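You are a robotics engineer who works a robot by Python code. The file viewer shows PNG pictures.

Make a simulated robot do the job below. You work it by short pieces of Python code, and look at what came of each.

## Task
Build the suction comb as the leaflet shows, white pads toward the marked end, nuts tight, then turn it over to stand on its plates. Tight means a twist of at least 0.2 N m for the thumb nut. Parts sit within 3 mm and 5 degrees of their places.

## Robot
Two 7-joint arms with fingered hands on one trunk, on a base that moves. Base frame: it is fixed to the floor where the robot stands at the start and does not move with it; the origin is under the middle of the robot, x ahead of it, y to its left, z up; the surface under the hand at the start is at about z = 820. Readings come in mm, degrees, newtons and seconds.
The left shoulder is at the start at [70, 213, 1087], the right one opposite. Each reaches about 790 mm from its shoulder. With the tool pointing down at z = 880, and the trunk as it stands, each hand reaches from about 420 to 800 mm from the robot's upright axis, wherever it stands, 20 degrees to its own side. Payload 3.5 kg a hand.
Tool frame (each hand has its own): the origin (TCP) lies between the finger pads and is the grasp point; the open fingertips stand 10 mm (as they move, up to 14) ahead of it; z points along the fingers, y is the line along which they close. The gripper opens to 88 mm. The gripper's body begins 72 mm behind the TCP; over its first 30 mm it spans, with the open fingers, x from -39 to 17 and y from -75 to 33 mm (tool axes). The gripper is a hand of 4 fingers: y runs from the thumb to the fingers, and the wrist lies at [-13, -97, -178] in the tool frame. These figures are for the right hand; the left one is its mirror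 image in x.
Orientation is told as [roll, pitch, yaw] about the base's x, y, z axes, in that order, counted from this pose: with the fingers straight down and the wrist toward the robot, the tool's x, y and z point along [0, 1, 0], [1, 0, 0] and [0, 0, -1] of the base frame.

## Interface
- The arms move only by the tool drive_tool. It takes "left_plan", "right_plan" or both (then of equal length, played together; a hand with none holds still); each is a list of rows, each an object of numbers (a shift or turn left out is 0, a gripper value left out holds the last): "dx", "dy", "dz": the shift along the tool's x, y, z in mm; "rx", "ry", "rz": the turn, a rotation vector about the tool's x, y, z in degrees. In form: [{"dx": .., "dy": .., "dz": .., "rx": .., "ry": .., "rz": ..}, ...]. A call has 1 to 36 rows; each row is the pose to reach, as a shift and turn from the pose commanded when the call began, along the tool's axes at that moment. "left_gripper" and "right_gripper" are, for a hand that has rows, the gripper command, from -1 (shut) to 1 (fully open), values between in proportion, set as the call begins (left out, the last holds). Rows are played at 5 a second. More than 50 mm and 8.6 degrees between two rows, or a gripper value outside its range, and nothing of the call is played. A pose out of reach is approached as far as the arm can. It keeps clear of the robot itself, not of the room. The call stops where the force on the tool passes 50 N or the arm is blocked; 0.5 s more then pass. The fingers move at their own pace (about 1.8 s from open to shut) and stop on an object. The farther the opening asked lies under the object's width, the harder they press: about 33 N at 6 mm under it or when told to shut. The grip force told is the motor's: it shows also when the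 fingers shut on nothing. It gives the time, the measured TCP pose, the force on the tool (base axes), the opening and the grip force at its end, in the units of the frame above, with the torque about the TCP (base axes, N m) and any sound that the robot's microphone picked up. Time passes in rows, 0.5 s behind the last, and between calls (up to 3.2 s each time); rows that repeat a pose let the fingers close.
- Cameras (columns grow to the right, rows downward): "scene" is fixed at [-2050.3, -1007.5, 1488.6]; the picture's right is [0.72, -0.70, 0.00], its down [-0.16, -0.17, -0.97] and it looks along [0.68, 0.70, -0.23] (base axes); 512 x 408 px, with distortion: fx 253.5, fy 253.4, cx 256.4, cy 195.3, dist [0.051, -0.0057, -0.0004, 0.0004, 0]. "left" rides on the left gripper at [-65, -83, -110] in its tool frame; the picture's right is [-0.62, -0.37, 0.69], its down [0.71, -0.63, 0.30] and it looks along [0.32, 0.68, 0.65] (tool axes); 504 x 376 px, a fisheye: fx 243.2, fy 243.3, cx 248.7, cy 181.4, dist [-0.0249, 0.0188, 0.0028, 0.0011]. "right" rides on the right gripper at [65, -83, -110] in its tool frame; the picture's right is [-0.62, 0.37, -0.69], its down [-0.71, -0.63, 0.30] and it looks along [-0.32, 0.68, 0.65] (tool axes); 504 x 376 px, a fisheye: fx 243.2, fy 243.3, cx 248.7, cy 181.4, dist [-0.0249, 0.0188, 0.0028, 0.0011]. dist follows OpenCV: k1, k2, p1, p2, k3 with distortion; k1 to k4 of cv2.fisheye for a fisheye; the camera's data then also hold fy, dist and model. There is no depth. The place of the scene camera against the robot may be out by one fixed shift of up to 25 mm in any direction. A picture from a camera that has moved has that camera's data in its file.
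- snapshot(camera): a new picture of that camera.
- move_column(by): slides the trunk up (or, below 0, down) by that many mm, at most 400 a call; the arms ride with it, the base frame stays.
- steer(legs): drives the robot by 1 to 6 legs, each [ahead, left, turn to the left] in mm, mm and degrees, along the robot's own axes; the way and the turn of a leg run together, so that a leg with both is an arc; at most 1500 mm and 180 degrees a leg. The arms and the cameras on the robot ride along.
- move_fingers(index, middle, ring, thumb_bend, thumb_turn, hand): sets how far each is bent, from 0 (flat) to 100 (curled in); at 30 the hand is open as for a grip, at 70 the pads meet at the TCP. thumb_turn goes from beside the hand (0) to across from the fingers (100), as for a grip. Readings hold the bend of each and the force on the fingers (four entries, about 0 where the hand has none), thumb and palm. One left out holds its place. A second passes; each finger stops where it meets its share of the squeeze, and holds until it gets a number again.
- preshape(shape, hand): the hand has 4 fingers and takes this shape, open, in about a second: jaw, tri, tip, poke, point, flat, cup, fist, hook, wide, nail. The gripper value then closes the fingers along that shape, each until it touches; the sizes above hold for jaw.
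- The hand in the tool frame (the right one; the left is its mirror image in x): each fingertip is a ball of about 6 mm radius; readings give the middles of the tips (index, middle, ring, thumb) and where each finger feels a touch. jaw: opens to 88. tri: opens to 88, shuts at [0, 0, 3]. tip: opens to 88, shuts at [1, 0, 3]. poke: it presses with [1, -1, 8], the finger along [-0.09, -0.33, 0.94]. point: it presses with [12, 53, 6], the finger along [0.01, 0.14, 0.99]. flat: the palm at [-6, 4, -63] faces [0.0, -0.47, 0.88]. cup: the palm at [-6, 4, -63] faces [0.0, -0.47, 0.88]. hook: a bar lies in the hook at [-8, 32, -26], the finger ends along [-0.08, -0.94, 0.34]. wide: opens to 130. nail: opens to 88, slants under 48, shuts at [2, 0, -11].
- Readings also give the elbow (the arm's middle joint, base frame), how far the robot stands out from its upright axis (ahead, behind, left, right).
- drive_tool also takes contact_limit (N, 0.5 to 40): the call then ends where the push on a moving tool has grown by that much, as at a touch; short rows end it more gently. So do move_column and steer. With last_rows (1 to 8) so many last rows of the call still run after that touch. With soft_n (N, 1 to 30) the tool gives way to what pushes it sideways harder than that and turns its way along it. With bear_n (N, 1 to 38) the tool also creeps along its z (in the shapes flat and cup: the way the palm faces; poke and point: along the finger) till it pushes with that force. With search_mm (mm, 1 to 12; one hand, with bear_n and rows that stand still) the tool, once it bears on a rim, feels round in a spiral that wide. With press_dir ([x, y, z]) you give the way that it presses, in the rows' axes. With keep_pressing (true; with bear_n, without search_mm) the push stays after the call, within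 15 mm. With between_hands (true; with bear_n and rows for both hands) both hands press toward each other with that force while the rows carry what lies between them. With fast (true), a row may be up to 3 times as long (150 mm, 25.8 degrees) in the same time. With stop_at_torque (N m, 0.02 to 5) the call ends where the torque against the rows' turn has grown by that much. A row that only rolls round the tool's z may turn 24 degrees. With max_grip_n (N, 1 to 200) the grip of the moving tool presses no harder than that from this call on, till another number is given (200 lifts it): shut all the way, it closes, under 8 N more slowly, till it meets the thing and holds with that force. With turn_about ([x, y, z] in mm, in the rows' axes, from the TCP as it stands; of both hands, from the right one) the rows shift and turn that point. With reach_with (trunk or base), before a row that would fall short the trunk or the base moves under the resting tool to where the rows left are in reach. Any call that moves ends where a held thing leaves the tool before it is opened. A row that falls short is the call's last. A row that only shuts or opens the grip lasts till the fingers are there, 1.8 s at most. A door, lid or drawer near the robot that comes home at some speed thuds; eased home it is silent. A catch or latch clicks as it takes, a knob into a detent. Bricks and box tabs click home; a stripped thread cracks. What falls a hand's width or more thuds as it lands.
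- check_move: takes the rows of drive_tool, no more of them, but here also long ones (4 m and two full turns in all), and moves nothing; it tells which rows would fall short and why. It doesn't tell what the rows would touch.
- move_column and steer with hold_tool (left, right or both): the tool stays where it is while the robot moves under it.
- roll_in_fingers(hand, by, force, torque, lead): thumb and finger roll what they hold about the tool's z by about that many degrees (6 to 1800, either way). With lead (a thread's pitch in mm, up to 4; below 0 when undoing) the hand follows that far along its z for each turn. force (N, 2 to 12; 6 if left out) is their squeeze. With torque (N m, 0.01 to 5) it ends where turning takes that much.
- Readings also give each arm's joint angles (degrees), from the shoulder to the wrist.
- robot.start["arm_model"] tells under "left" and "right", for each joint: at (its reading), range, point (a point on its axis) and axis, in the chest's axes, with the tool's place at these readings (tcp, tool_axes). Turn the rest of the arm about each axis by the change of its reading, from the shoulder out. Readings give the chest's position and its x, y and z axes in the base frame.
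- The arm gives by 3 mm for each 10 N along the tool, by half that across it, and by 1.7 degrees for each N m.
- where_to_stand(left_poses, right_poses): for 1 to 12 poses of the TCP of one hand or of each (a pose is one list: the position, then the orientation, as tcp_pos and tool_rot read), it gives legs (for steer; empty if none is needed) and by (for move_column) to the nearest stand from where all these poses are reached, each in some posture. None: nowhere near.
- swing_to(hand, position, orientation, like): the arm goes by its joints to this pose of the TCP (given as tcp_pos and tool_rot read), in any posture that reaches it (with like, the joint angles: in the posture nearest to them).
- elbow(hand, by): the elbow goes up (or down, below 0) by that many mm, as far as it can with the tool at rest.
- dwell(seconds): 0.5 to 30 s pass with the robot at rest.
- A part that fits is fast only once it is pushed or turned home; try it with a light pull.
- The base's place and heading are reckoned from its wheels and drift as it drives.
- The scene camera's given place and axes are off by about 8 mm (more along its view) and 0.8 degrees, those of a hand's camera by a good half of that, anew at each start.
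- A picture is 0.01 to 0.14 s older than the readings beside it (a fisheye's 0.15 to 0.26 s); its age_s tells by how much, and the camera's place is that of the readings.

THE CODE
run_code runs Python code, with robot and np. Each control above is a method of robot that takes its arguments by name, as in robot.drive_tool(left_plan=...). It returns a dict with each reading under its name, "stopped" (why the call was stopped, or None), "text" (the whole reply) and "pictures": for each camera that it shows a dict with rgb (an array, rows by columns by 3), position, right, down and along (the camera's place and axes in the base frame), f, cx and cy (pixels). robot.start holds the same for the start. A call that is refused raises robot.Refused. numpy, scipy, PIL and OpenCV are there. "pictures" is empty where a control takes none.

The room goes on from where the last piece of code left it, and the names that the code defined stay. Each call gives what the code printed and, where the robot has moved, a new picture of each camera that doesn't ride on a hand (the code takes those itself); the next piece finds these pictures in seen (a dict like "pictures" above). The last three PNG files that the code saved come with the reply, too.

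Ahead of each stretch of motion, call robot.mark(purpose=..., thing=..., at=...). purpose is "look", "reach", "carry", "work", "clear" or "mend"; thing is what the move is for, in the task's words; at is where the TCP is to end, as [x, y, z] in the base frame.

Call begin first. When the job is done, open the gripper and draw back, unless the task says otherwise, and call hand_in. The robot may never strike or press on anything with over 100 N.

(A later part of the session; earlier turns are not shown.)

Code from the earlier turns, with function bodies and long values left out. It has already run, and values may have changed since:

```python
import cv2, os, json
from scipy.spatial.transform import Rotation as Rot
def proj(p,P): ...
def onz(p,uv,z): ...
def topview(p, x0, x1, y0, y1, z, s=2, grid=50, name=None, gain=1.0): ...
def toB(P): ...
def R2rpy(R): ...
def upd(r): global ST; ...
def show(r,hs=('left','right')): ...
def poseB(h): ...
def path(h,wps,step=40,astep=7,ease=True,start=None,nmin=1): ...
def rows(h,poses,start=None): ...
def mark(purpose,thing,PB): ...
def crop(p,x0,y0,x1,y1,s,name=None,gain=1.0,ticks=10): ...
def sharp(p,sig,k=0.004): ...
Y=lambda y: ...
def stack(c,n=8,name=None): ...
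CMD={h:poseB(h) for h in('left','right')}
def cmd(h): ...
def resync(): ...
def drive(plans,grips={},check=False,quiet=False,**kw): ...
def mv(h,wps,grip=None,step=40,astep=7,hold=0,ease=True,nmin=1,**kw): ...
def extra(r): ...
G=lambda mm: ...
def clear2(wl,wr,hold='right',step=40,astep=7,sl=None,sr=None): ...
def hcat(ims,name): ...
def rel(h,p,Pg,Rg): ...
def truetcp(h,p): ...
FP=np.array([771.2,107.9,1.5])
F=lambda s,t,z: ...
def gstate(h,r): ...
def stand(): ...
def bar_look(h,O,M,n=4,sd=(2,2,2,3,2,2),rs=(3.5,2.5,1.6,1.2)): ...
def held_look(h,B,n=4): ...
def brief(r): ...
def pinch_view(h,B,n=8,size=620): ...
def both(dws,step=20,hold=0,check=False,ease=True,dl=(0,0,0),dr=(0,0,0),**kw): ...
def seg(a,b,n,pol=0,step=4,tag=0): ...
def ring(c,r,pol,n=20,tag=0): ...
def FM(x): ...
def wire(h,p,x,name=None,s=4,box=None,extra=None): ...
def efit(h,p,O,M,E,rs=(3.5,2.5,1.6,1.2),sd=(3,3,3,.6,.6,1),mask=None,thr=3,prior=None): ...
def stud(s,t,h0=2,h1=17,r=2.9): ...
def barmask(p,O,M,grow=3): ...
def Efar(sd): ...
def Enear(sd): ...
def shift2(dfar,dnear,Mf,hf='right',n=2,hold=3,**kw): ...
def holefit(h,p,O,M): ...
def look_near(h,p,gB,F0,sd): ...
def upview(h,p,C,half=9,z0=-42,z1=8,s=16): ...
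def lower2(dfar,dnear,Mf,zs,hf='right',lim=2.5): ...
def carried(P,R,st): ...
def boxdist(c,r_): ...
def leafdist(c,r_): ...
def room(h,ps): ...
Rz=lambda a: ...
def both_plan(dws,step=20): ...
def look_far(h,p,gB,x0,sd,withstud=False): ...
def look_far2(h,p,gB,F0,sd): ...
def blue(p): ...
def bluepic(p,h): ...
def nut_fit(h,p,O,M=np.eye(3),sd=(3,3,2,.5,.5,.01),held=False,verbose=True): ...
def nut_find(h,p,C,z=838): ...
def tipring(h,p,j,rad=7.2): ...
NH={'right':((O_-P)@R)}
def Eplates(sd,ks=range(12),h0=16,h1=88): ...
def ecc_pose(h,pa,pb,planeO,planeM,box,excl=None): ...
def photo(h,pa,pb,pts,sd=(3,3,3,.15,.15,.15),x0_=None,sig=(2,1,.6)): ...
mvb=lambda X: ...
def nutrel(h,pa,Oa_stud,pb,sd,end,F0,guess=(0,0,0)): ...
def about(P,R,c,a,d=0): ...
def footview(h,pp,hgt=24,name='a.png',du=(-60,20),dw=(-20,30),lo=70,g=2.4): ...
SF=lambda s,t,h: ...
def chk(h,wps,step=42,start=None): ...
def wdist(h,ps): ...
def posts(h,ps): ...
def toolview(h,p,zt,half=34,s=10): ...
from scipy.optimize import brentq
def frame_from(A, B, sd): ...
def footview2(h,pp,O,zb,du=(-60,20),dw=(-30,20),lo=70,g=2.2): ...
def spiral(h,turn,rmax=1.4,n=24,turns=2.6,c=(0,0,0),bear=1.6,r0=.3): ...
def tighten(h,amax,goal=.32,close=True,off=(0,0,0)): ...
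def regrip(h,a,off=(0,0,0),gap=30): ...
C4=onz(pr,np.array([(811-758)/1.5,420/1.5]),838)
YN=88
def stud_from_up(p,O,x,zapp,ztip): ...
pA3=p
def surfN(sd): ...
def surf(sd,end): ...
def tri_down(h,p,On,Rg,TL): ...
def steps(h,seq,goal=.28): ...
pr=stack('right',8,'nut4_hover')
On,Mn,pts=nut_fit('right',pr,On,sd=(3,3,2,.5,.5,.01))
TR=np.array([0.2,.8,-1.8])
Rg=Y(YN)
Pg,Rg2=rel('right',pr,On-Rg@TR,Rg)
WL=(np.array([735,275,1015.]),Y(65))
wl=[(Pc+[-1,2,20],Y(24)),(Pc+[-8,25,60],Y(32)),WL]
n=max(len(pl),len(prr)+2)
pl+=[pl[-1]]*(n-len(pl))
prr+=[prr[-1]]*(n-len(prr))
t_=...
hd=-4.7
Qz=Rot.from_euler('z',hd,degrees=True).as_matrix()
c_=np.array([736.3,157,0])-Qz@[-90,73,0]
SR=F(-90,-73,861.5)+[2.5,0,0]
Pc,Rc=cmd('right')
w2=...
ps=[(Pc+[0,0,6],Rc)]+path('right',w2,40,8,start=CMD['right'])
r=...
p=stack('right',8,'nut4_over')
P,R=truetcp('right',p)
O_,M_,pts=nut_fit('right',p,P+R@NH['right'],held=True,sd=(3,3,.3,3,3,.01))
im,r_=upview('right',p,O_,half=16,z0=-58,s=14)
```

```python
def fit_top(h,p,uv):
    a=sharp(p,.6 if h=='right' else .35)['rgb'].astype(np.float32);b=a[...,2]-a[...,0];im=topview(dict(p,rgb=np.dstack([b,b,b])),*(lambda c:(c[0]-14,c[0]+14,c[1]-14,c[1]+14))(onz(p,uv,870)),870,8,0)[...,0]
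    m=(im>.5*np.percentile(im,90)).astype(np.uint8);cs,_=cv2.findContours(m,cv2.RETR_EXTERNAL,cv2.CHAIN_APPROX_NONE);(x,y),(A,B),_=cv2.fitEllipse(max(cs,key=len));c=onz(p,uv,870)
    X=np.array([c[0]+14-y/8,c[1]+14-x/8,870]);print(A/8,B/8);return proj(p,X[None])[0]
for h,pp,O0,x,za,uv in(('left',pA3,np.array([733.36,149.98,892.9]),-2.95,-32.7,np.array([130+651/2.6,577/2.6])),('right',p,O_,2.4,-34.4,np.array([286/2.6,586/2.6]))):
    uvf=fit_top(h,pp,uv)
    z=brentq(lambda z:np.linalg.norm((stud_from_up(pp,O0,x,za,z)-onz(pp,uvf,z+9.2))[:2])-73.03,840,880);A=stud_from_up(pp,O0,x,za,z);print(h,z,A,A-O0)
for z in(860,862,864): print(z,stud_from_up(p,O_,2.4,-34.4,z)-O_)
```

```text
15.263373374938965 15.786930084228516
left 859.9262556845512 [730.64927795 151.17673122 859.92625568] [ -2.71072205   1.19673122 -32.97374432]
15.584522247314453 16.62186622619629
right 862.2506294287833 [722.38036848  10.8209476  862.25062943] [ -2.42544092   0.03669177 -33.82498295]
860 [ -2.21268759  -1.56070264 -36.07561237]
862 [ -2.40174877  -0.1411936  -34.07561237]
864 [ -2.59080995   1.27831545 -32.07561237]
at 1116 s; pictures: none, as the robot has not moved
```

```python
A=stud_from_up(p,O_,2.4,-34.4,862.2);pA4=p;SB4=A-[0,0,10.3];Qz=Rot.from_euler('z',-4.7,degrees=True).as_matrix();F4=(A-Qz@[-90,-73,18.3],Qz)
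Pc,Rc=cmd('right');d=(A-O_)*[1,1,0]
ps=[(Pc+d+[0,0,-z],Rc) for z in(3,8,12,15,16.5,17.5,18.5,19.5,20.5,22,23.5,25,26,27)]
r=drive({'right':ps},contact_limit=2.2);gstate('right',r)
p2=stack('right',8);d=nutrel('right',pA4,SB4,p2,-1,-1,F4)
```

```text
t 1119.2 stopped stopped in row 14 (right hand): the force on the tool changed by as much as was asked; the commanded pose now lies on the row's line, as far along as the tool got
right B [721.1  13.9 868.9] rpyB [ -0.2   0.  -43.7] F [-0.7  0.5  0.5] T [-0.02 -0.01  0.  ] open 15.9 grip 3.5 q [127.6, -14.2, 45.9, 100.9, 71.1, -19.4, 70.3]
   > right_touch: [[-0.7, 10.7, 2.6], -, -, [-0.1, -12.9, 1.4]]
stopped in row 14 (right hand): the force on the tool changed by as much as was asked; the commanded pose now lies on the row's line, as far along as the tool got 3.5 [1.9, 0.1, 0.0, 0.1, 3.1, 0.0] touch [[-0.7, 10.7, 2.6], None, None, [-0.1, -12.9, 1.4]] tips [[0.5, 13.1, 3.1], [-7.6, -3.0, -44.6], [-20.9, -4.8, -51.7], [-1.1, -14.4, 1.5]] None [-0.02 -0.01  0.  ] 1119.2
shift [ 0.04  2.3  -1.78 -0.19 -0.03  0.11] nut - stud base [-0.09  0.53 20.01] tilt [0.6 0.2] in tool [ 1.   0.9 -2.3]
at 1119 s; pictures: scene
```

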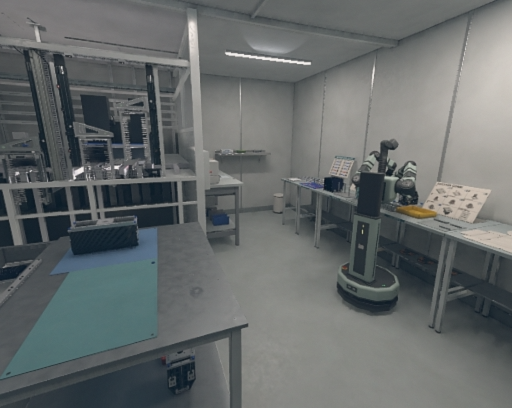

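```python
Pc,Rc=cmd('right');mark('work','thumb nut',Pc-[0,0,5]);dd=Rc@np.array([.3,-.4,0])
r=drive({'right':[about(Pc,Rc,Pc,a,dd) for a in(2,5,8,11,11,11,11)]},bear_n=2.2,quiet=True);gstate('right',r)
p3=stack('right',6);d=nutrel('right',pA4,SB4,p3,-1,-1,F4,guess=(0,2,-1.5))
if d[2]<21.5:
    r=upd(robot.roll_in_fingers(hand='right',by=1040,force=9,torque=0.06,lead=1.0));resync();show(r,('right',));extra(r);gstate('right',r)
    p4=stack('right',8);d=nutrel('right',pA4,SB4,p4,-1,-1,F4,guess=(0,2,-1.5))
    hcat([crop(sharp(p4,.7),150,150,320,290,5,gain=1.3,ticks=20)],'a.png')
```

```text
None 2.8 [2.2, 0.0, 0.0, 0.1, 2.6, 0.0] touch [[0.0, 11.2, 3.4], None, None, [0.0, -13.3, 2.8]] tips [[0.5, 13.1, 3.1], [-7.6, -3.0, -44.6], [-20.9, -4.8, -51.7], [0.9, -15.0, 2.4]] [-0.33, 1.18, 1.29] [-0.03  0.03 -0.08] 1120.9
shift [-0.44  1.68 -2.84 -0.14 -0.    0.31] nut - stud base [ 0.5   0.26 19.23] tilt [1.4 1. ] in tool [ 1.   1.8 -2.4]
t 1174.7 stopped the twist at the wrist rose to the torque asked for
right B [725.8  16.1 866.8] rpyB [ 0.1 -0.3 75.1] F [-1.9 -1.1  0.3] T [ 0.06 -0.15 -0.04] open 47.8 grip 0.0 q [134.0, 19.6, 21.9, 117.3, -2.9, -0.5, -59.6]
   > right_mean force: [-1.44, -0.22, -0.37]
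   > fingers rolled: 390.0
   > strokes: 6
the twist at the wrist rose to the torque asked for 0.0 [0.1, 0.0, 0.3, 0.1, 0.0, 1.6] touch None tips [[-0.5, 30.2, 3.4], [-6.9, -3.7, -39.6], [-20.7, -5.6, -47.2], [-0.5, -30.7, 2.1]] [-1.44, -0.22, -0.37] [ 0.06 -0.15 -0.04] 1174.7
shift [-5.09 -8.92 -5.3   6.94 -6.14 -0.74] nut - stud base [ 2.79  6.76 33.14] tilt [-2.2  0.9] in tool [ 0.9  0.7 -2.4]
at 1175 s; pictures: scene, a.png
```

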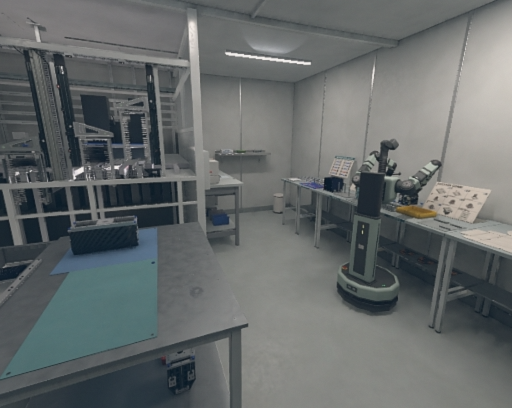

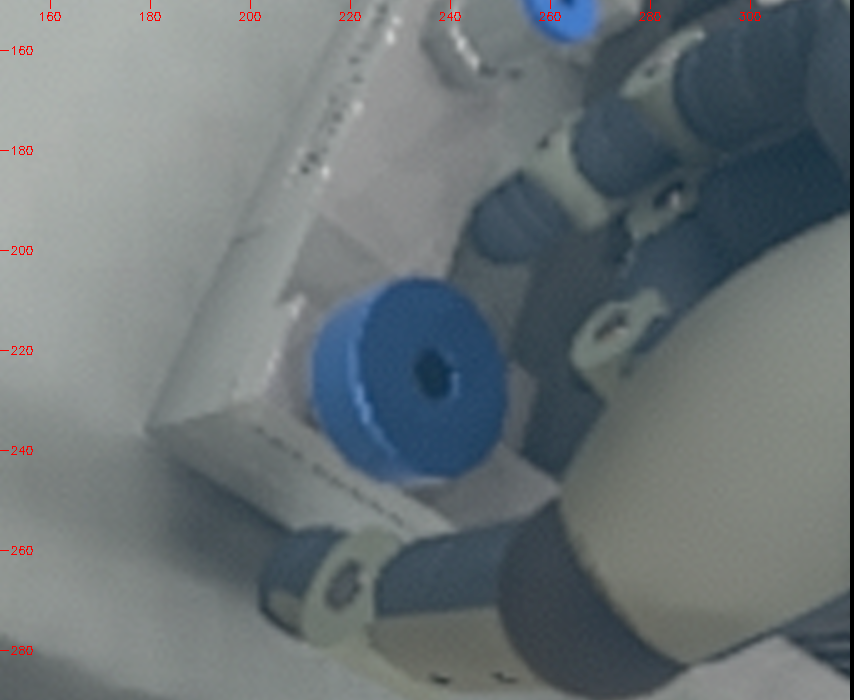

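```python
print(r['text'][-260:])
p=stack('right',8,'after_roll4');hcat([crop(sharp(p,.7),0,0,503,375,2.4,gain=1.3,ticks=0)],'a.png')
pl=stack('left',8,'after_roll4_l');hcat([crop(sharp(pl,.4),200,0,503,375,2.6,gain=1.3,ticks=20)],'b.png')
P,R=truetcp('right',p);On,Mn,pts=nut_fit('right',p,P+R@[.9,.7,-2.4],sd=(3,3,2,2,2,.01))
```

```text
s out: [592.0, 265.0, 269.0, 370.0]
chest position: [222.9, -150.1, 1097.5]
chest axes: [[0.9972, -0.0743, -0.0029], [0.0743, 0.9972, 0.0005], [0.0029, -0.0008, 1.0]]
fingers rolled: 390.0
strokes: 6
stopped: the twist at the wrist rose to the torque asked for
nut [722.1  12.7 870.4] tilt [-1.9  0.3] {0: (24, -0.04), 1: (28, 0.03), 2: (12, -0.18)}
at 1175 s; pictures: a.png, b.png
```

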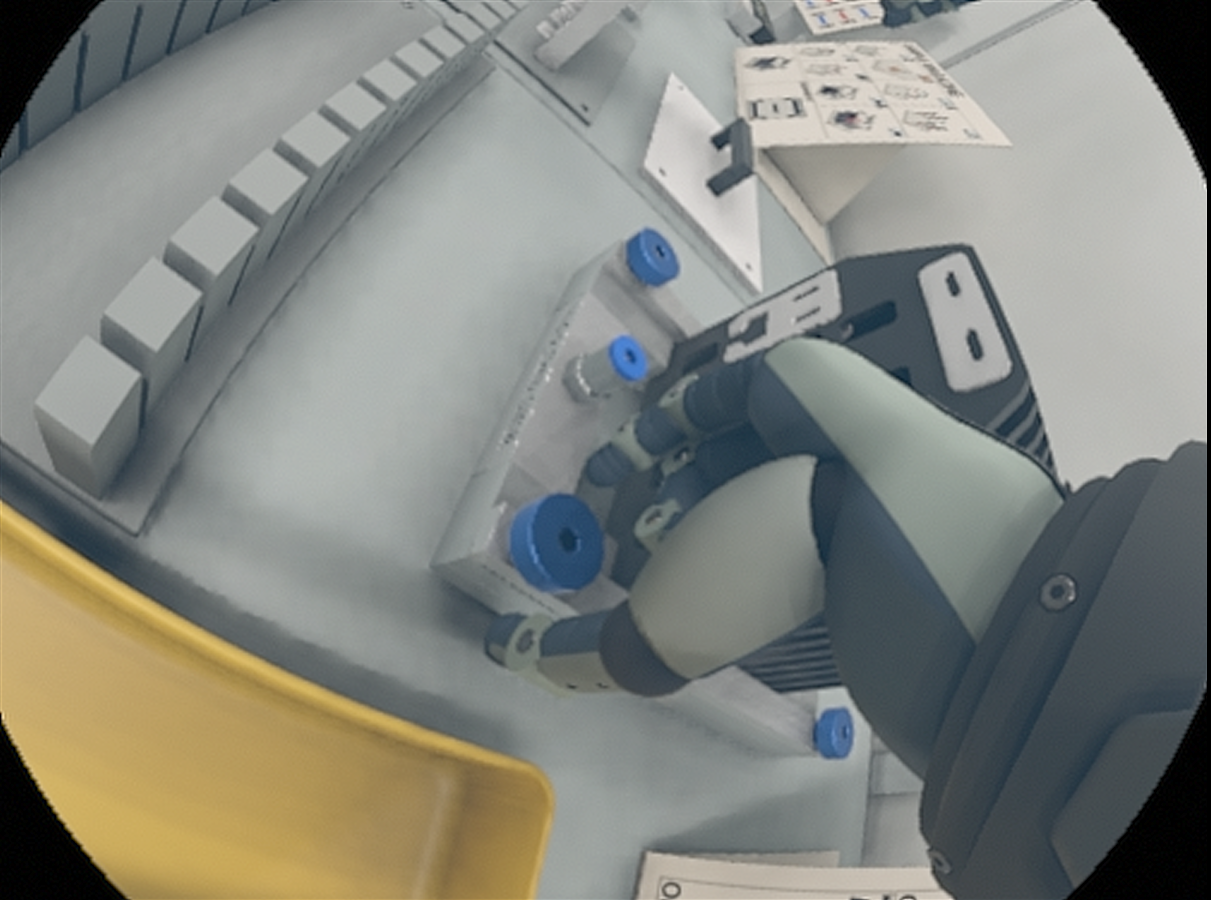

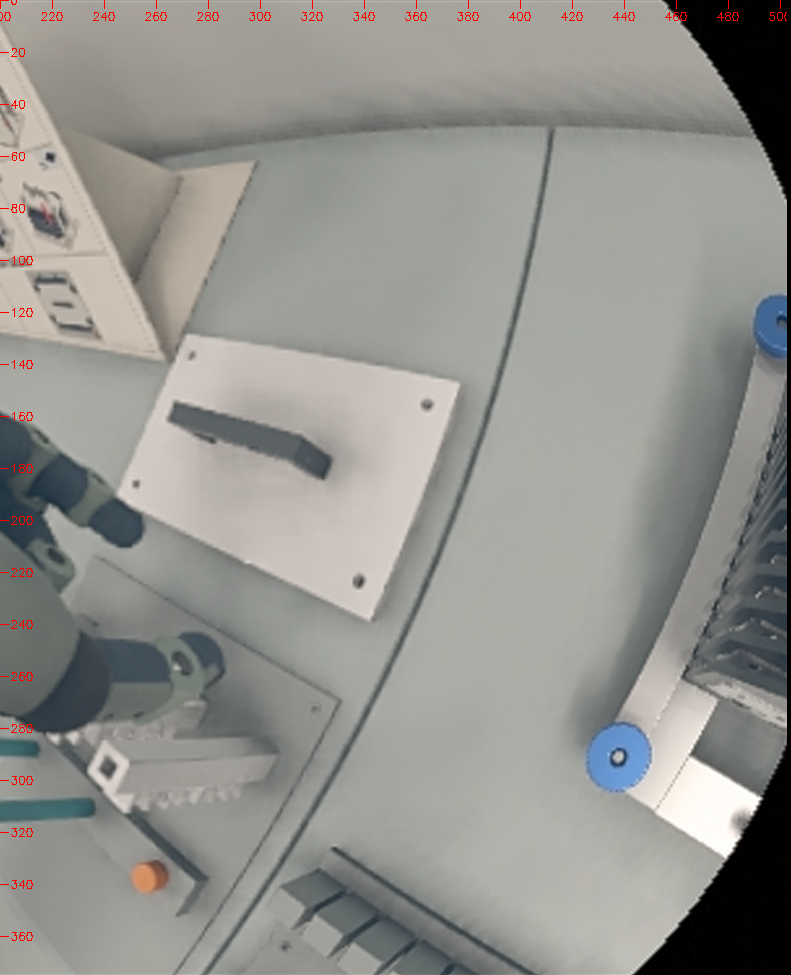

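```python
resync();Pc,Rc=cmd('right');mark('mend','thumb nut',On);Rg=Y(-34);c0=Pc*[1,1,0]+[0,0,867]
wps=[(Pc+[-5,-2,8],Rc),(Pc+[-14,-5,20],Y(70)),(c0+[-36,-10,26],Y(35)),(c0+[-24,-8,26],Y(-8)),(c0+[-3,-1,22],Rg)]
ps=[(Pc+[-2,-1,2],Rc)]+path('right',wps,14,8,start=CMD['right']);print(room('right',[CMD['right']]+ps)[0],clear2([CMD['left']],wps,None)[0].min())
if drive({'right':ps},check=True):
    r=drive({'right':ps+[ps[-1]]*3},{'right':G(33)},max_grip_n=8);gstate('right',r)
    p=stack('right',8);hcat([crop(sharp(p,.7),0,0,376,376,2.6,gain=1.3,ticks=20)],'a.png')
    On,Mn,pts=nut_fit('right',p,nut_find('right',p,On,869),sd=(3,3,2,2,2,.01))
    Q=surf(-1,-1)@F4[1].T+F4[0];ok=np.ones(len(Q),bool)
    for pp in(pA4,p):
        uv=proj(pp,Q);ok&=(uv[:,1]>8)&(uv[:,0]>8)&(uv[:,0]<495)&(uv[:,1]<368)&(np.hypot(uv[:,0]-249,uv[:,1]-181)<262)
    x,c=photo('right',pA4,p,Q[ok],x0_=[0,1,-1,0,0,0],sig=(3,2,1,.6));S=(SB4-c)@Rot.from_rotvec(np.radians(x[3:])).as_matrix().T+c+x[:3];print(x.round(2),(On-S).round(2))
```

```text
[-10  -8  -7  -1   2   3   5   8  11   9   8   7   8  10  10   8   7   6   6] 96
every row is in reach
t 1179.0 stopped None
right B [722.   15.4 888.7] rpyB [ -0.2   0.4 -33.8] F [0.7 0.1 0.2] T [-0.03  0.02 -0.01] open 34.1 grip 0.0 q [135.1, -14.2, 43.8, 107.1, 62.6, -17.2, 65.9]
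   > left_mean force: [-0.22, -0.2, -0.46]
None 0.0 [0.0, 0.0, 0.0, 0.1, 0.1, 0.0] touch None tips [[0.2, 22.6, 2.7], [-7.0, -2.6, -38.1], [-20.7, -5.6, -47.2], [-0.7, -22.9, 2.1]] [0.06, 0.12, -0.11] [-0.03  0.02 -0.01] 1179.0
nut [722.7  14.  868.4] tilt [0.6 1.1] {0: (24, -0.19), 1: (27, 0.12), 2: (12, -0.28)}
[-0.59  3.15 -1.21 -0.03  0.02  0.38] [ 0.44  0.28 17.68]
at 1179 s; pictures: scene, a.png
```

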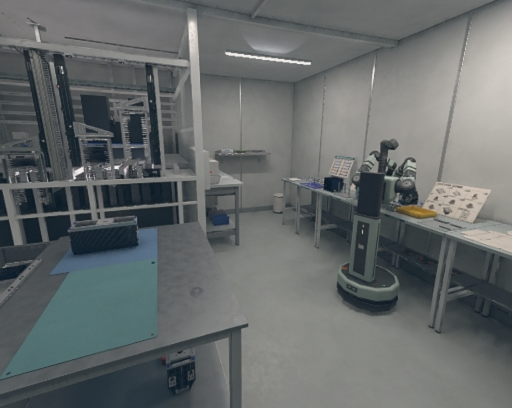

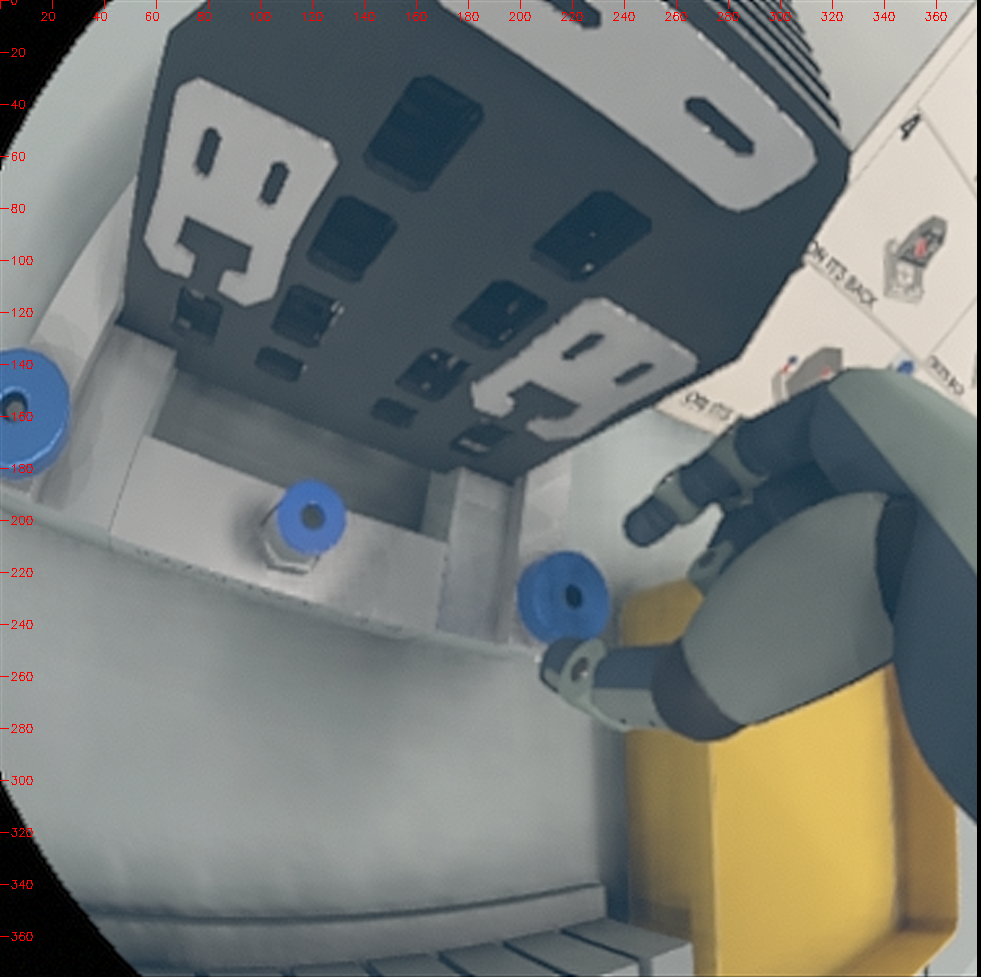

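```python
TR=np.array([0.2,.9,-1.9]);Pg,Rg2=rel('right',p,On-Rg@TR,Rg);mark('reach','thumb nut',Pg)
r=mv('right',[(Pg+[0,0,10],Rg2),(Pg,Rg2)],step=9,hold=3,contact_limit=5,quiet=True);gstate('right',r)
NH['right']=TR.copy();p=stack('right',6);P,R=truetcp('right',p);O_,M_,pts=nut_fit('right',p,P+R@TR,sd=(3,3,1,.5,.5,.01));t_=(O_-P)@R;print('in tool',t_.round(1))
def roll2(h,n,by=78):
    y0=R2rpy(poseB(h)[1])[2]
    for j in range(n):
        r=upd(robot.roll_in_fingers(hand=h,by=by,force=7,torque=0.08,lead=1.0));resync();yw=R2rpy(poseB(h)[1])[2]
        print(j,r['stopped'],r.get('fingers rolled'),r.get('strokes'),round(yw,1),r[h+'_opening'],r[h+'_fingertips'][0],r[h+'_fingertips'][3],r['time_s'])
        if r['stopped'] or abs(yw-y0)>3: break
    return r
if np.abs(t_-TR).max()<1.6:
    mark('work','thumb nut',Pg-[0,0,2.3]);r=roll2('right',3)
    p4=stack('right',8);d=nutrel('right',pA4,SB4,p4,-1,-1,F4,guess=(0,2,-1.5))
```

```text
None 0.1 [0.0, 0.0, 0.1, 0.0, 0.1, 0.1] touch None tips [[0.2, 22.6, 2.7], [-7.0, -2.6, -38.1], [-20.7, -5.6, -47.2], [-0.7, -22.9, 2.1]] [-0.15, 0.22, -0.04] [ 0.02 -0.01  0.  ] 1180.7
nut [721.9  13.  868.5] tilt [0.1 0.6] {0: (24, 0.06), 1: (28, 0.07), 2: (6, -0.64)}
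in tool [ 0.2  0.9 -2. ]
0 None 80.0 3 -33.8 23.9 [8.8, 18.3, 2.8] [-7.0, -20.8, 3.1] 1189.9
1 None 77.0 3 -33.8 25.7 [4.9, 18.1, 4.3] [-4.9, -20.5, 2.9] 1199.0
2 None 80.0 3 -33.8 22.5 [6.0, 18.4, 4.5] [-6.8, -20.5, 1.7] 1208.5
shift [-0.49  2.49 -1.9  -0.04 -0.    0.52] nut - stud base [ 0.26  0.61 17.95] tilt [ 0.4 -0.2] in tool [ 0.1  0.6 -2.1]
at 1209 s; pictures: scene
```

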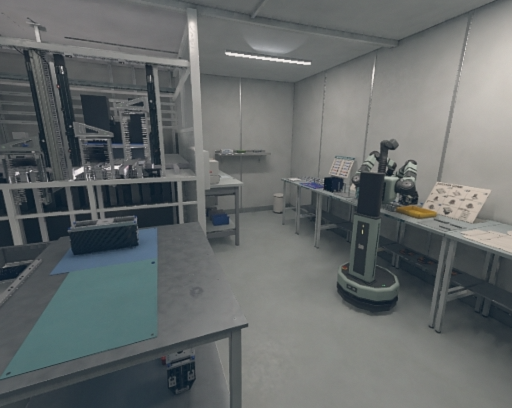

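```python
r=roll2('right',3,150)
p4=stack('right',8);d=nutrel('right',pA4,SB4,p4,-1,-1,F4,guess=(0,2,-1.5))
hcat([crop(sharp(p4,.7),180,170,300,280,7,gain=1.3,ticks=20)],'a.png')
```

```text
0 None 152.0 5 -33.8 23.6 [8.6, 16.7, 4.5] [-9.2, -20.8, 3.1] 1221.8
1 None 155.0 5 -33.8 19.4 [6.9, 18.6, 3.7] [-7.8, -20.4, 4.4] 1235.0
2 None 152.0 5 -33.8 16.8 [8.0, 17.9, 3.3] [-9.0, -19.3, 4.2] 1248.1
shift [-0.87  0.97 -1.64 -0.23  0.08  0.53] nut - stud base [ 0.02  1.45 17.23] tilt [ 0.3 -0.6] in tool [ 0.8  0.1 -2. ]
at 1248 s; pictures: scene, a.png
```

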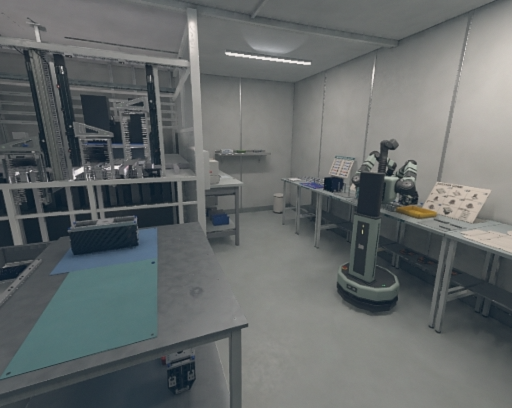

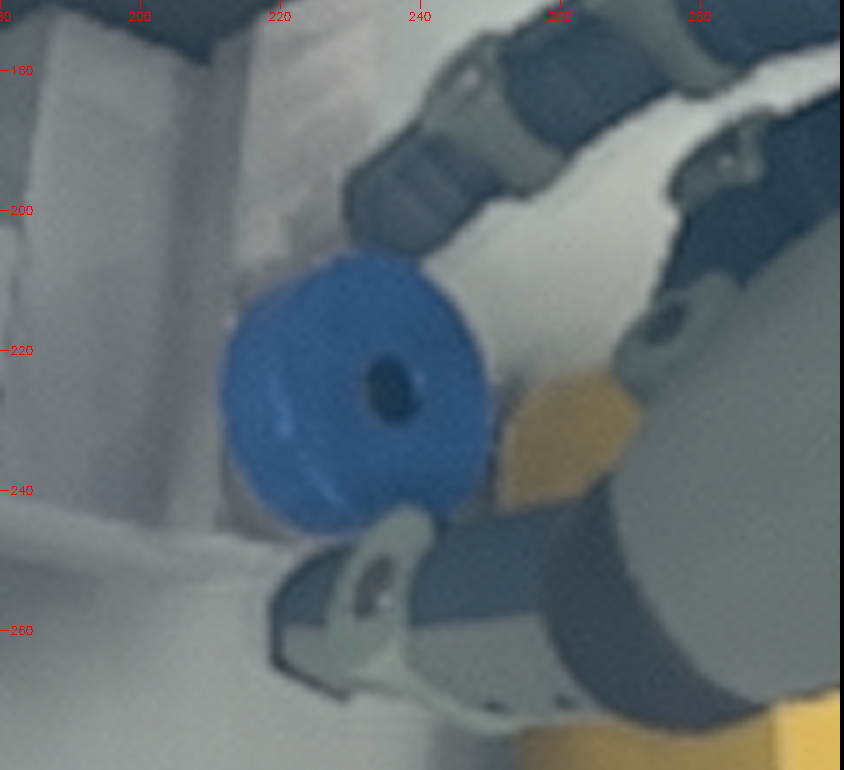

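```python
def reopen(h,off):
    Pc,Rc=cmd(h);r=drive({h:[(Pc+Rc@np.array(off,float),Rc)]*2},{h:G(32)},quiet=True);print('open',r[h+'_opening'],r[h+'_fingertips'])
reopen('right',(.4,-.5,0))
r=roll2('right',2,115)
p4=stack('right',8);d=nutrel('right',pA4,SB4,p4,-1,-1,F4,guess=(0,2,-1.5))
hcat([crop(sharp(p4,.7),180,170,300,280,7,gain=1.3,ticks=20)],'a.png')
```

```text
open 29.2 [[-0.3, 21.5, 4.2], [-6.9, -3.0, -39.8], [-21.4, -6.1, -46.2], [-0.3, -22.9, 4.0]]
0 None 118.0 4 -33.8 24.5 [5.9, 18.9, 3.8] [-4.7, -20.6, 3.2] 1260.7
1 the twist at the wrist rose to the torque asked for 95.0 3 -33.8 28.3 [4.0, 19.9, 3.0] [-4.1, -20.7, 3.4] 1269.8
shift [-0.87 -0.13 -2.81 -0.3  -0.3   0.51] nut - stud base [-0.26  1.55 16.67] tilt [3.4 0.6] in tool [ 0.4  0.3 -2. ]
at 1270 s; pictures: scene, a.png
```

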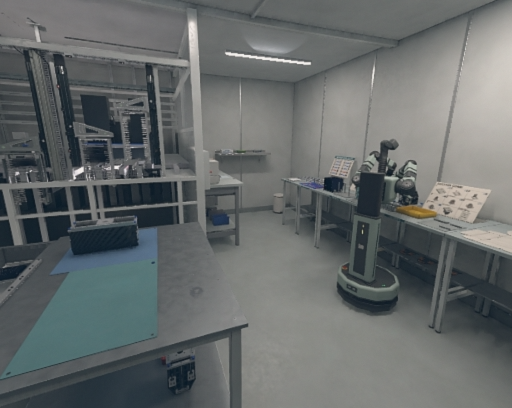

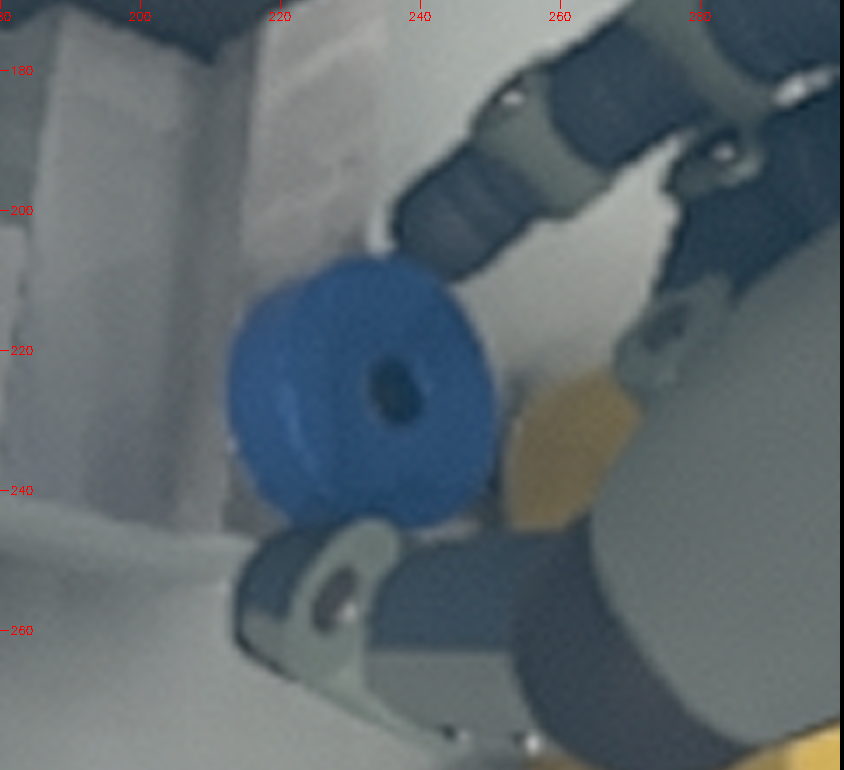

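```python
Pc,Rc=cmd('right');dd=Rc@np.array([.3,-.5,0]);mark('work','thumb nut',Pc)
r=drive({'right':[about(Pc,Rc,Pc,a,dd) for a in(2,4,4,4,4)]},{'right':G(32)},quiet=True)
p=stack('right',6);P,R=truetcp('right',p);O_,M_,pts=nut_fit('right',p,P+R@TR,sd=(3,3,1,.5,.5,.01));t_=(O_-P)@R;print('in tool',t_.round(1))
Pc,Rc=cmd('right');Pc=Pc+Rc@np.clip(t_-[.4,.9,-1.9],-1.5,1.5)*.8
r=drive({'right':[(Pc,Rc)]*5},{'right':G(8)},max_grip_n=30,quiet=True);gstate('right',r)
r=steps('right',(8,4,4,4,4,2),goal=.275)
Pc,Rc=cmd('right');r=drive({'right':[(Pc,Rc)]*3},{'right':G(32)},quiet=True);gstate('right',r);print(R2rpy(Rc))
```

```text
nut [722.2  13.4 867.5] tilt [0.1 0.2] {0: (24, 0.03), 1: (28, 0.07), 2: (8, -0.51)}
in tool [-0.1  0.5 -2.1]
None 30.2 [26.3, 0.0, 0.0, 0.0, 28.4, 0.0] touch [[1.4, 13.1, 2.7], None, None, [0.5, -11.6, 1.4]] tips [[0.7, 15.0, 3.2], [-6.9, -3.2, -47.7], [-21.3, -6.0, -54.0], [0.3, -14.6, 2.3]] [-2.09, 1.15, 0.17] [-0.01  0.02 -0.08] 1272.8
None 30.1 [25.9, 0.0, 0.0, 0.1, 27.8, 0.1] touch [[0.9, 13.0, 3.0], None, None, [-1.1, -11.3, 1.5]] tips [[0.7, 15.0, 3.2], [-7.1, -1.2, -49.4], [-20.9, -4.6, -54.9], [-0.9, -14.6, 2.1]] None [ 0.01 -0.01  0.01] 1273.9
   force [-1.3  2.5  0.4]
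None 30.0 [26.0, 0.1, 0.1, 0.0, 27.8, 0.0] touch [[1.8, 11.9, 3.2], None, None, [-2.3, -11.8, 2.3]] tips [[2.1, 15.3, 3.0], [-7.1, -1.2, -49.4], [-20.9, -4.6, -54.9], [-2.2, -15.0, 2.0]] None [-0.01 -0.01 -0.03] 1274.7
   force [-0.6  2.6 -0.6]
None 29.9 [25.8, 0.0, 0.0, 0.1, 27.8, 0.0] touch [[2.3, 11.9, 3.2], None, None, [-3.3, -12.3, 2.0]] tips [[2.4, 14.2, 2.8], [-7.1, -1.2, -49.4], [-22.0, -3.4, -56.1], [-2.7, -15.2, 2.2]] None [-0.   -0.02  0.07] 1275.4
   force [-1.5  1.1 -0.8]
None 29.7 [26.8, 0.0, 0.1, 0.1, 27.2, 0.1] touch [[1.1, 11.7, 2.4], None, None, [-2.6, -12.4, 1.8]] tips [[2.4, 14.2, 2.8], [-7.1, -1.2, -49.4], [-22.0, -3.4, -56.1], [-2.7, -15.2, 2.2]] None [ 0.03 -0.01  0.19] 1276.0
   force [ 1.3  1.2 -0.7]
None 30.0 [28.3, 0.0, 0.0, 0.0, 28.9, 0.0] touch [[0.7, 12.1, 2.5], None, None, [-1.0, -11.6, 2.0]] tips [[1.3, 14.2, 2.2], [-7.1, -1.2, -49.4], [-22.0, -3.4, -56.1], [-2.5, -15.2, 1.2]] None [0.03 0.01 0.19] 1277.1
   force [-1.  -0.1 -0.5]
None 30.4 [27.8, 0.1, 0.0, 0.0, 29.3, 0.0] touch [[0.8, 12.5, 1.8], None, None, [0.1, -12.3, 2.1]] tips [[1.3, 14.2, 2.2], [-7.1, -1.2, -49.4], [-22.0, -3.4, -56.1], [-0.5, -15.1, 2.0]] None [-0.    0.03  0.19] 1277.6
   force [-1.9 -0.2 -0.2]
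None 0.1 [0.0, 0.0, 0.1, 0.1, 0.0, 0.0] touch None tips [[-0.4, 21.2, 3.7], [-7.4, -2.9, -39.8], [-21.3, -5.5, -47.5], [-0.2, -22.4, 3.0]] [-0.72, 0.57, -0.94] [-0.02  0.02  0.01] 1279.1
[ -0.09954121  -0.25458841 -55.66539462]
at 1279 s; pictures: scene
```

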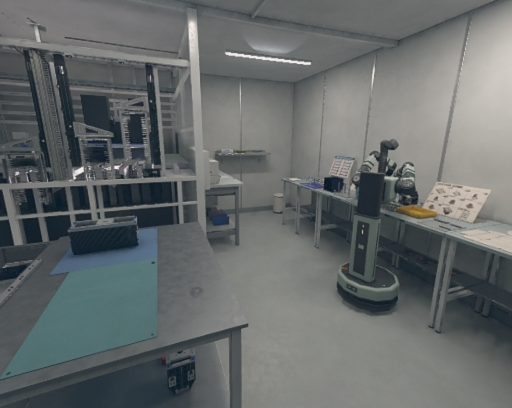

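```python
def stroke(h,back,T,seq,goal=.275):
    Pc,Rc=cmd(h);r=drive({h:[about(Pc,Rc,Pc,back*x) for x in(.15,.4,.65,.88,1,1,1)]},quiet=True)
    p=stack(h,6);P,R=truetcp(h,p);O_,M_,pts=nut_fit(h,p,P+R@T,sd=(3,3,1,.5,.5,.01));t_=(O_-P)@R;print('in tool',t_.round(1))
    Pc,Rc=cmd(h);Pc=Pc+Rc@np.clip(t_-T,-1.5,1.5)*.8
    r=drive({h:[(Pc,Rc)]*5},{h:G(8)},max_grip_n=30,quiet=True);gstate(h,r)
    r=steps(h,seq,goal=goal)
    Pc,Rc=cmd(h);r=drive({h:[(Pc,Rc)]*3},{h:G(32)},quiet=True);gstate(h,r);print(R2rpy(Rc))
stroke('right',27,np.array([.2,1.1,-1.9]),(10,4,4,4,4,2))
```

```text
nut [723.2  12.5 866.7] tilt [0.  0.3] {0: (24, -0.05), 1: (28, 0.07), 2: (7, -0.52)}
in tool [ 0.9  0.9 -1.8]
None 30.8 [25.8, 0.1, 0.1, 0.0, 26.8, 0.0] touch [[0.9, 9.6, 3.2], None, None, [-1.3, -11.8, 1.7]] tips [[0.4, 12.3, 3.8], [-6.8, -3.6, -48.7], [-21.1, -5.0, -54.4], [-1.9, -15.0, 2.2]] [-5.13, -3.59, 0.01] [-0.06 -0.03 -0.03] 1282.6
None 30.2 [25.4, 0.1, 0.0, 0.0, 26.8, 0.0] touch [[0.5, 10.2, 3.3], None, None, [-2.3, -12.1, 1.2]] tips [[0.4, 12.3, 3.8], [-6.3, -1.9, -49.2], [-21.3, -4.8, -54.9], [-4.0, -14.6, 0.8]] None [-0.01 -0.01  0.06] 1283.9
   force [-4.9 -7.3  0.6]
None 0.0 [0.1, 0.0, 0.1, 0.0, 0.1, 0.0] touch None tips [[0.6, 21.8, 2.7], [-7.4, -3.5, -39.2], [-21.0, -6.3, -46.4], [0.1, -23.2, 2.2]] [-2.05, -0.98, 0.3] [0.01 0.   0.03] 1286.1
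[ -0.24213245  -0.33703663 -38.81291803]
at 1286 s; pictures: scene
```

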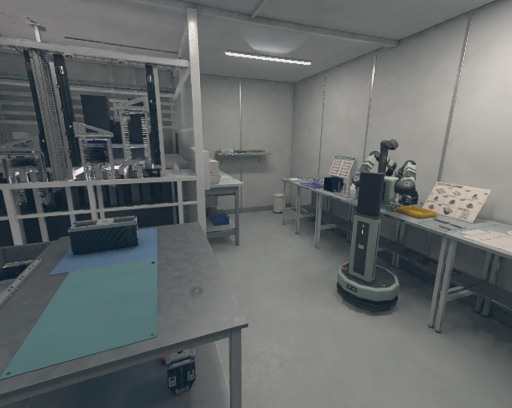

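```python
p=stack('right',8);P,R=truetcp('right',p);O_,M_,pts=nut_fit('right',p,P+R@TR,sd=(3,3,1,.5,.5,.01));t_=(O_-P)@R;print('in tool',t_.round(1),poseB('right')[0],CMD['right'][0])
hcat([toolview('right',p,3),crop(sharp(p,.7),130,120,330,300,4,gain=1.3,ticks=20)],'b.png')
```

```text
nut [722.6  14.1 865.1] tilt [0.4 2.5] {0: (24, -0.01), 1: (28, 0.1), 2: (6, -0.57)}
in tool [ 2.4  0.7 -1.5] [721.1179276   10.84363813 865.7       ] [721.39386061  12.10766719 865.23750304]
at 1286 s; pictures: b.png
```

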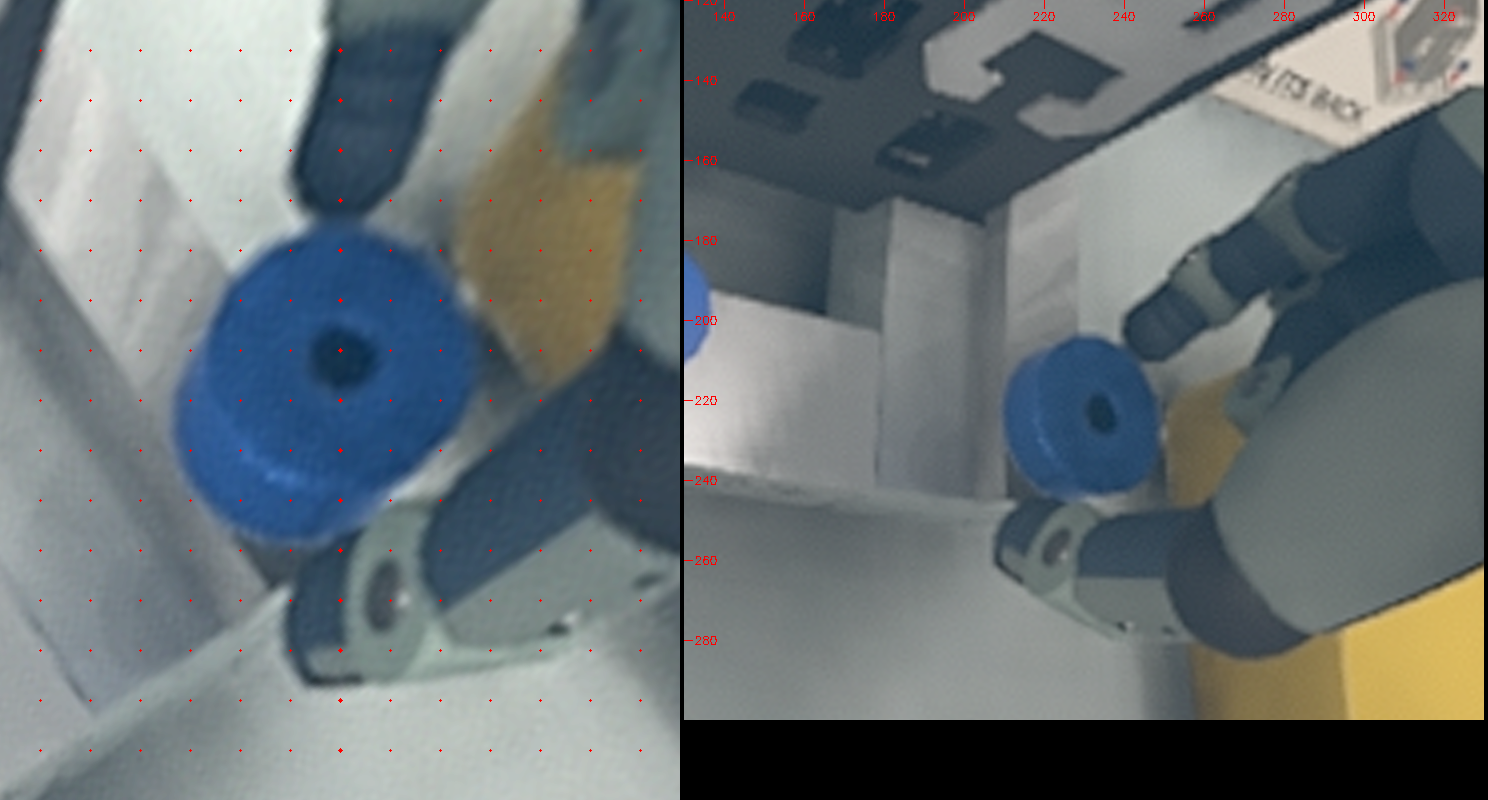

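```python
def stroke2(h,back,T,t0,seq,goal=.275):
    Pc,Rc=cmd(h);dd=Rc@((t0-T)*[.8,.8,.8]);r=drive({h:[about(Pc,Rc,Pc,back*x,dd*x) for x in(.3,.7,1,1,1,1)]},quiet=True)
    for it in range(3):
        p=stack(h,6);P,R=truetcp(h,p);O_,M_,pts=nut_fit(h,p,P+R@T,sd=(3,3,1,.5,.5,.01),verbose=False);t_=(O_-P)@R;print('in tool',t_.round(1))
        if abs(t_[0]-T[0])<.6 and abs(t_[1]-T[1])<1.3 or it==2: break
        Pc,Rc=cmd(h);r=drive({h:[(Pc+Rc@((t_-T)*[1,.8,0]),Rc)]*3},quiet=True)
    Pc,Rc=cmd(h);r=drive({h:[(Pc,Rc)]*5},{h:G(8)},max_grip_n=30,quiet=True);gstate(h,r)
    r=steps(h,seq,goal=goal)
    Pc,Rc=cmd(h);r=drive({h:[(Pc,Rc)]*3},{h:G(32)},quiet=True);gstate(h,r);print(R2rpy(Rc))
stroke2('right',9,np.array([-.4,1.1,-1.9]),t_,(10,4,4,4,4,2))
```

```text
in tool [-2.2  1.  -1.1]
in tool [-0.6  0.2 -1.7]
None 29.7 [23.7, 0.0, 0.0, 0.0, 25.4, 0.0] touch [[0.5, 11.6, 1.8], None, None, [-1.1, -11.5, 1.9]] tips [[-0.4, 13.2, 2.8], [-7.3, -3.0, -49.3], [-21.0, -5.3, -54.2], [-3.2, -15.2, 2.5]] [-2.86, -1.28, 0.26] [-0.03 -0.02 -0.02] 1290.0
None 29.6 [24.1, 0.0, 0.0, 0.1, 26.6, 0.0] touch [[1.4, 9.7, 2.1], None, None, [-2.1, -11.7, 1.1]] tips [[1.2, 12.7, 2.0], [-6.6, -2.1, -49.1], [-21.9, -3.5, -54.8], [-4.1, -14.9, 0.4]] None [-0.01 -0.05  0.05] 1291.4
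   force [-4.4 -5.5 -0.3]
None 0.1 [0.0, 0.0, 0.1, 0.0, 0.0, 0.0] touch None tips [[0.4, 22.1, 3.1], [-6.7, -2.4, -40.1], [-21.3, -6.4, -47.1], [-0.5, -23.5, 3.1]] [-2.06, -0.82, 0.34] [-0.    0.01  0.  ] 1293.5
[ -0.19702787  -0.48220362 -39.89099006]
at 1294 s; pictures: scene
```

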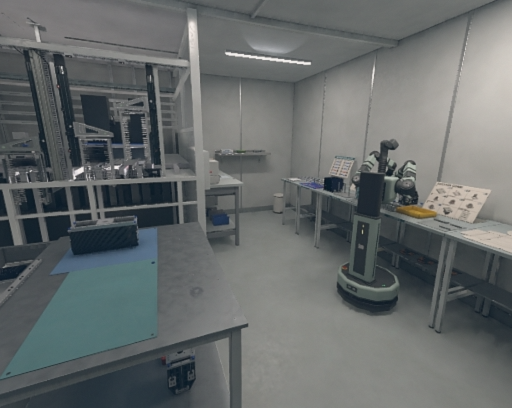

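```python
def stroke3(h,back,T,seq,goal=.275):
    p=stack(h,6);P,R=truetcp(h,p);O_,M_,pts=nut_fit(h,p,P+R@T,sd=(3,3,1,.5,.5,.01),verbose=False);t0=(O_-P)@R;print('before',t0.round(1))
    Pc,Rc=cmd(h);dd=Rc@((t0-T)*[.6,.8,.8]);r=drive({h:[about(Pc,Rc,Pc,back*x,dd*x) for x in(.3,.7,1,1,1,1)]},quiet=True)
    for it in range(3):
        p=stack(h,6);P,R=truetcp(h,p);O_,M_,pts=nut_fit(h,p,P+R@T,sd=(3,3,1,.5,.5,.01),verbose=False);t_=(O_-P)@R;print('in tool',t_.round(1))
        if abs(t_[0]-T[0])<.8 and abs(t_[1]-T[1])<1.3 or it==2: break
        Pc,Rc=cmd(h);r=drive({h:[(Pc+Rc@((t_-T)*[.8,.8,0]),Rc)]*3},quiet=True)
    Pc,Rc=cmd(h);r=drive({h:[(Pc,Rc)]*5},{h:G(8)},max_grip_n=30,quiet=True);gstate(h,r)
    for a in seq:
        Pc,Rc=cmd(h);Ft=toB(r[h+'_wrist_force'])@Rc;dx=float(np.clip(-.35*(Ft[0]-.5),-1.5,1.5)) if abs(Ft[0]-.5)>1.5 else 0;n=len(np.arange(2,a+.1,2))
        r=drive({h:[about(Pc,Rc,Pc,-x,Rc[:,0]*dx) for x in np.arange(2,a+.1,2)]},quiet=True);Ft=toB(r[h+'_wrist_force'])@Rc;T_=toB(r[h+'_torque'])[2]
        print('dx',round(dx,1),'F tool',Ft.round(1),'T',round(T_,2),r[h+'_fingertips'][0],r[h+'_fingertips'][3],r[h+'_finger forces'])
        if T_>=goal or np.hypot(*Ft[:2])>7.5: break
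    pg=stack(h,3);Pc,Rc=cmd(h);r=drive({h:[(Pc,Rc)]*3},{h:G(32)},quiet=True);print(R2rpy(Rc));hcat([toolview(h,pg,3)],'b.png')
stroke3('right',10,np.array([-1.3,1.1,-2.3]),(4,6,4,4,4,4,2))
```

```text
before [ 2.6  0.4 -2. ]
in tool [-2.8  0.9 -1.3]
in tool [-0.9  0.5 -2. ]
None 29.8 [27.1, 0.0, 0.0, 0.0, 26.8, 0.0] touch [[0.1, 10.9, 2.3], None, None, [0.0, -11.0, 2.2]] tips [[0.7, 13.3, 2.9], [-6.0, -3.0, -47.4], [-20.4, -4.5, -53.7], [1.5, -14.1, 2.1]] [2.7, 2.27, 0.17] [-0.01 -0.    0.07] 1297.5
dx -1.5 F tool [9.2 1.5 0.2] T 0.14 [0.7, 13.3, 2.9] [1.6, -13.5, 2.3] [28.9, 0.0, 0.0, 0.0, 26.5, 0.1]
[  0.12486445  -0.38637638 -33.6937983 ]
at 1300 s; pictures: scene, b.png
```

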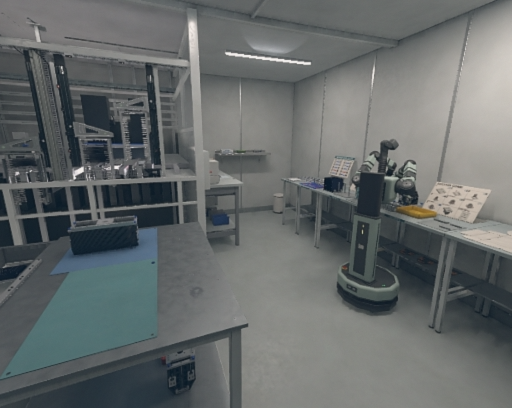

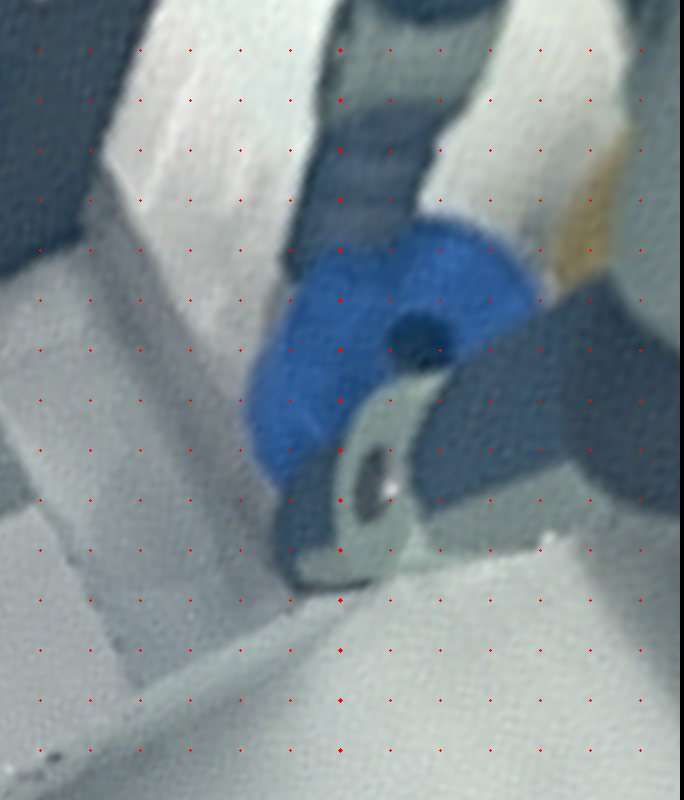

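```python
h='right';T=np.array([-.3,1.1,-2.2])
p=stack(h,6);P,R=truetcp(h,p);O_,M_,pts=nut_fit(h,p,P+R@T,sd=(3,3,1,.5,.5,.01),verbose=False);t0=(O_-P)@R;print('before',t0.round(1))
def LEAN(yaw,a): return Y(yaw)@Rot.from_euler('y',a,degrees=True).as_matrix()
Rg=LEAN(-15,10);print('hand top goes to',(-Rg[:,2]).round(2),'x',Rg[:,0].round(2))
ballmid=O_+Y(-15)@np.array([.3,-1.1,4.6]);Pg=ballmid-Rg@np.array([0,0,2.4])
Pg,Rg2=rel(h,p,Pg,Rg);ps=path(h,[(Pg,Rg2)],10,6,start=CMD[h]);print(room(h,ps)[0],room(h,[about(Pg,Rg2,Pg,-a) for a in(10,20,30,40)])[0],Pg-CMD[h][0])
drive({h:ps},check=True)
```

```text
before [-3.4  1.5 -2. ]
hand top goes to [-0.04 -0.17  0.98] x [0.25 0.95 0.17]
[6 7 7 7 7] [13 18 22 24] [-1.77679493 -3.47913268 -0.26537318]
every row is in reach
at 1300 s; pictures: scene
```

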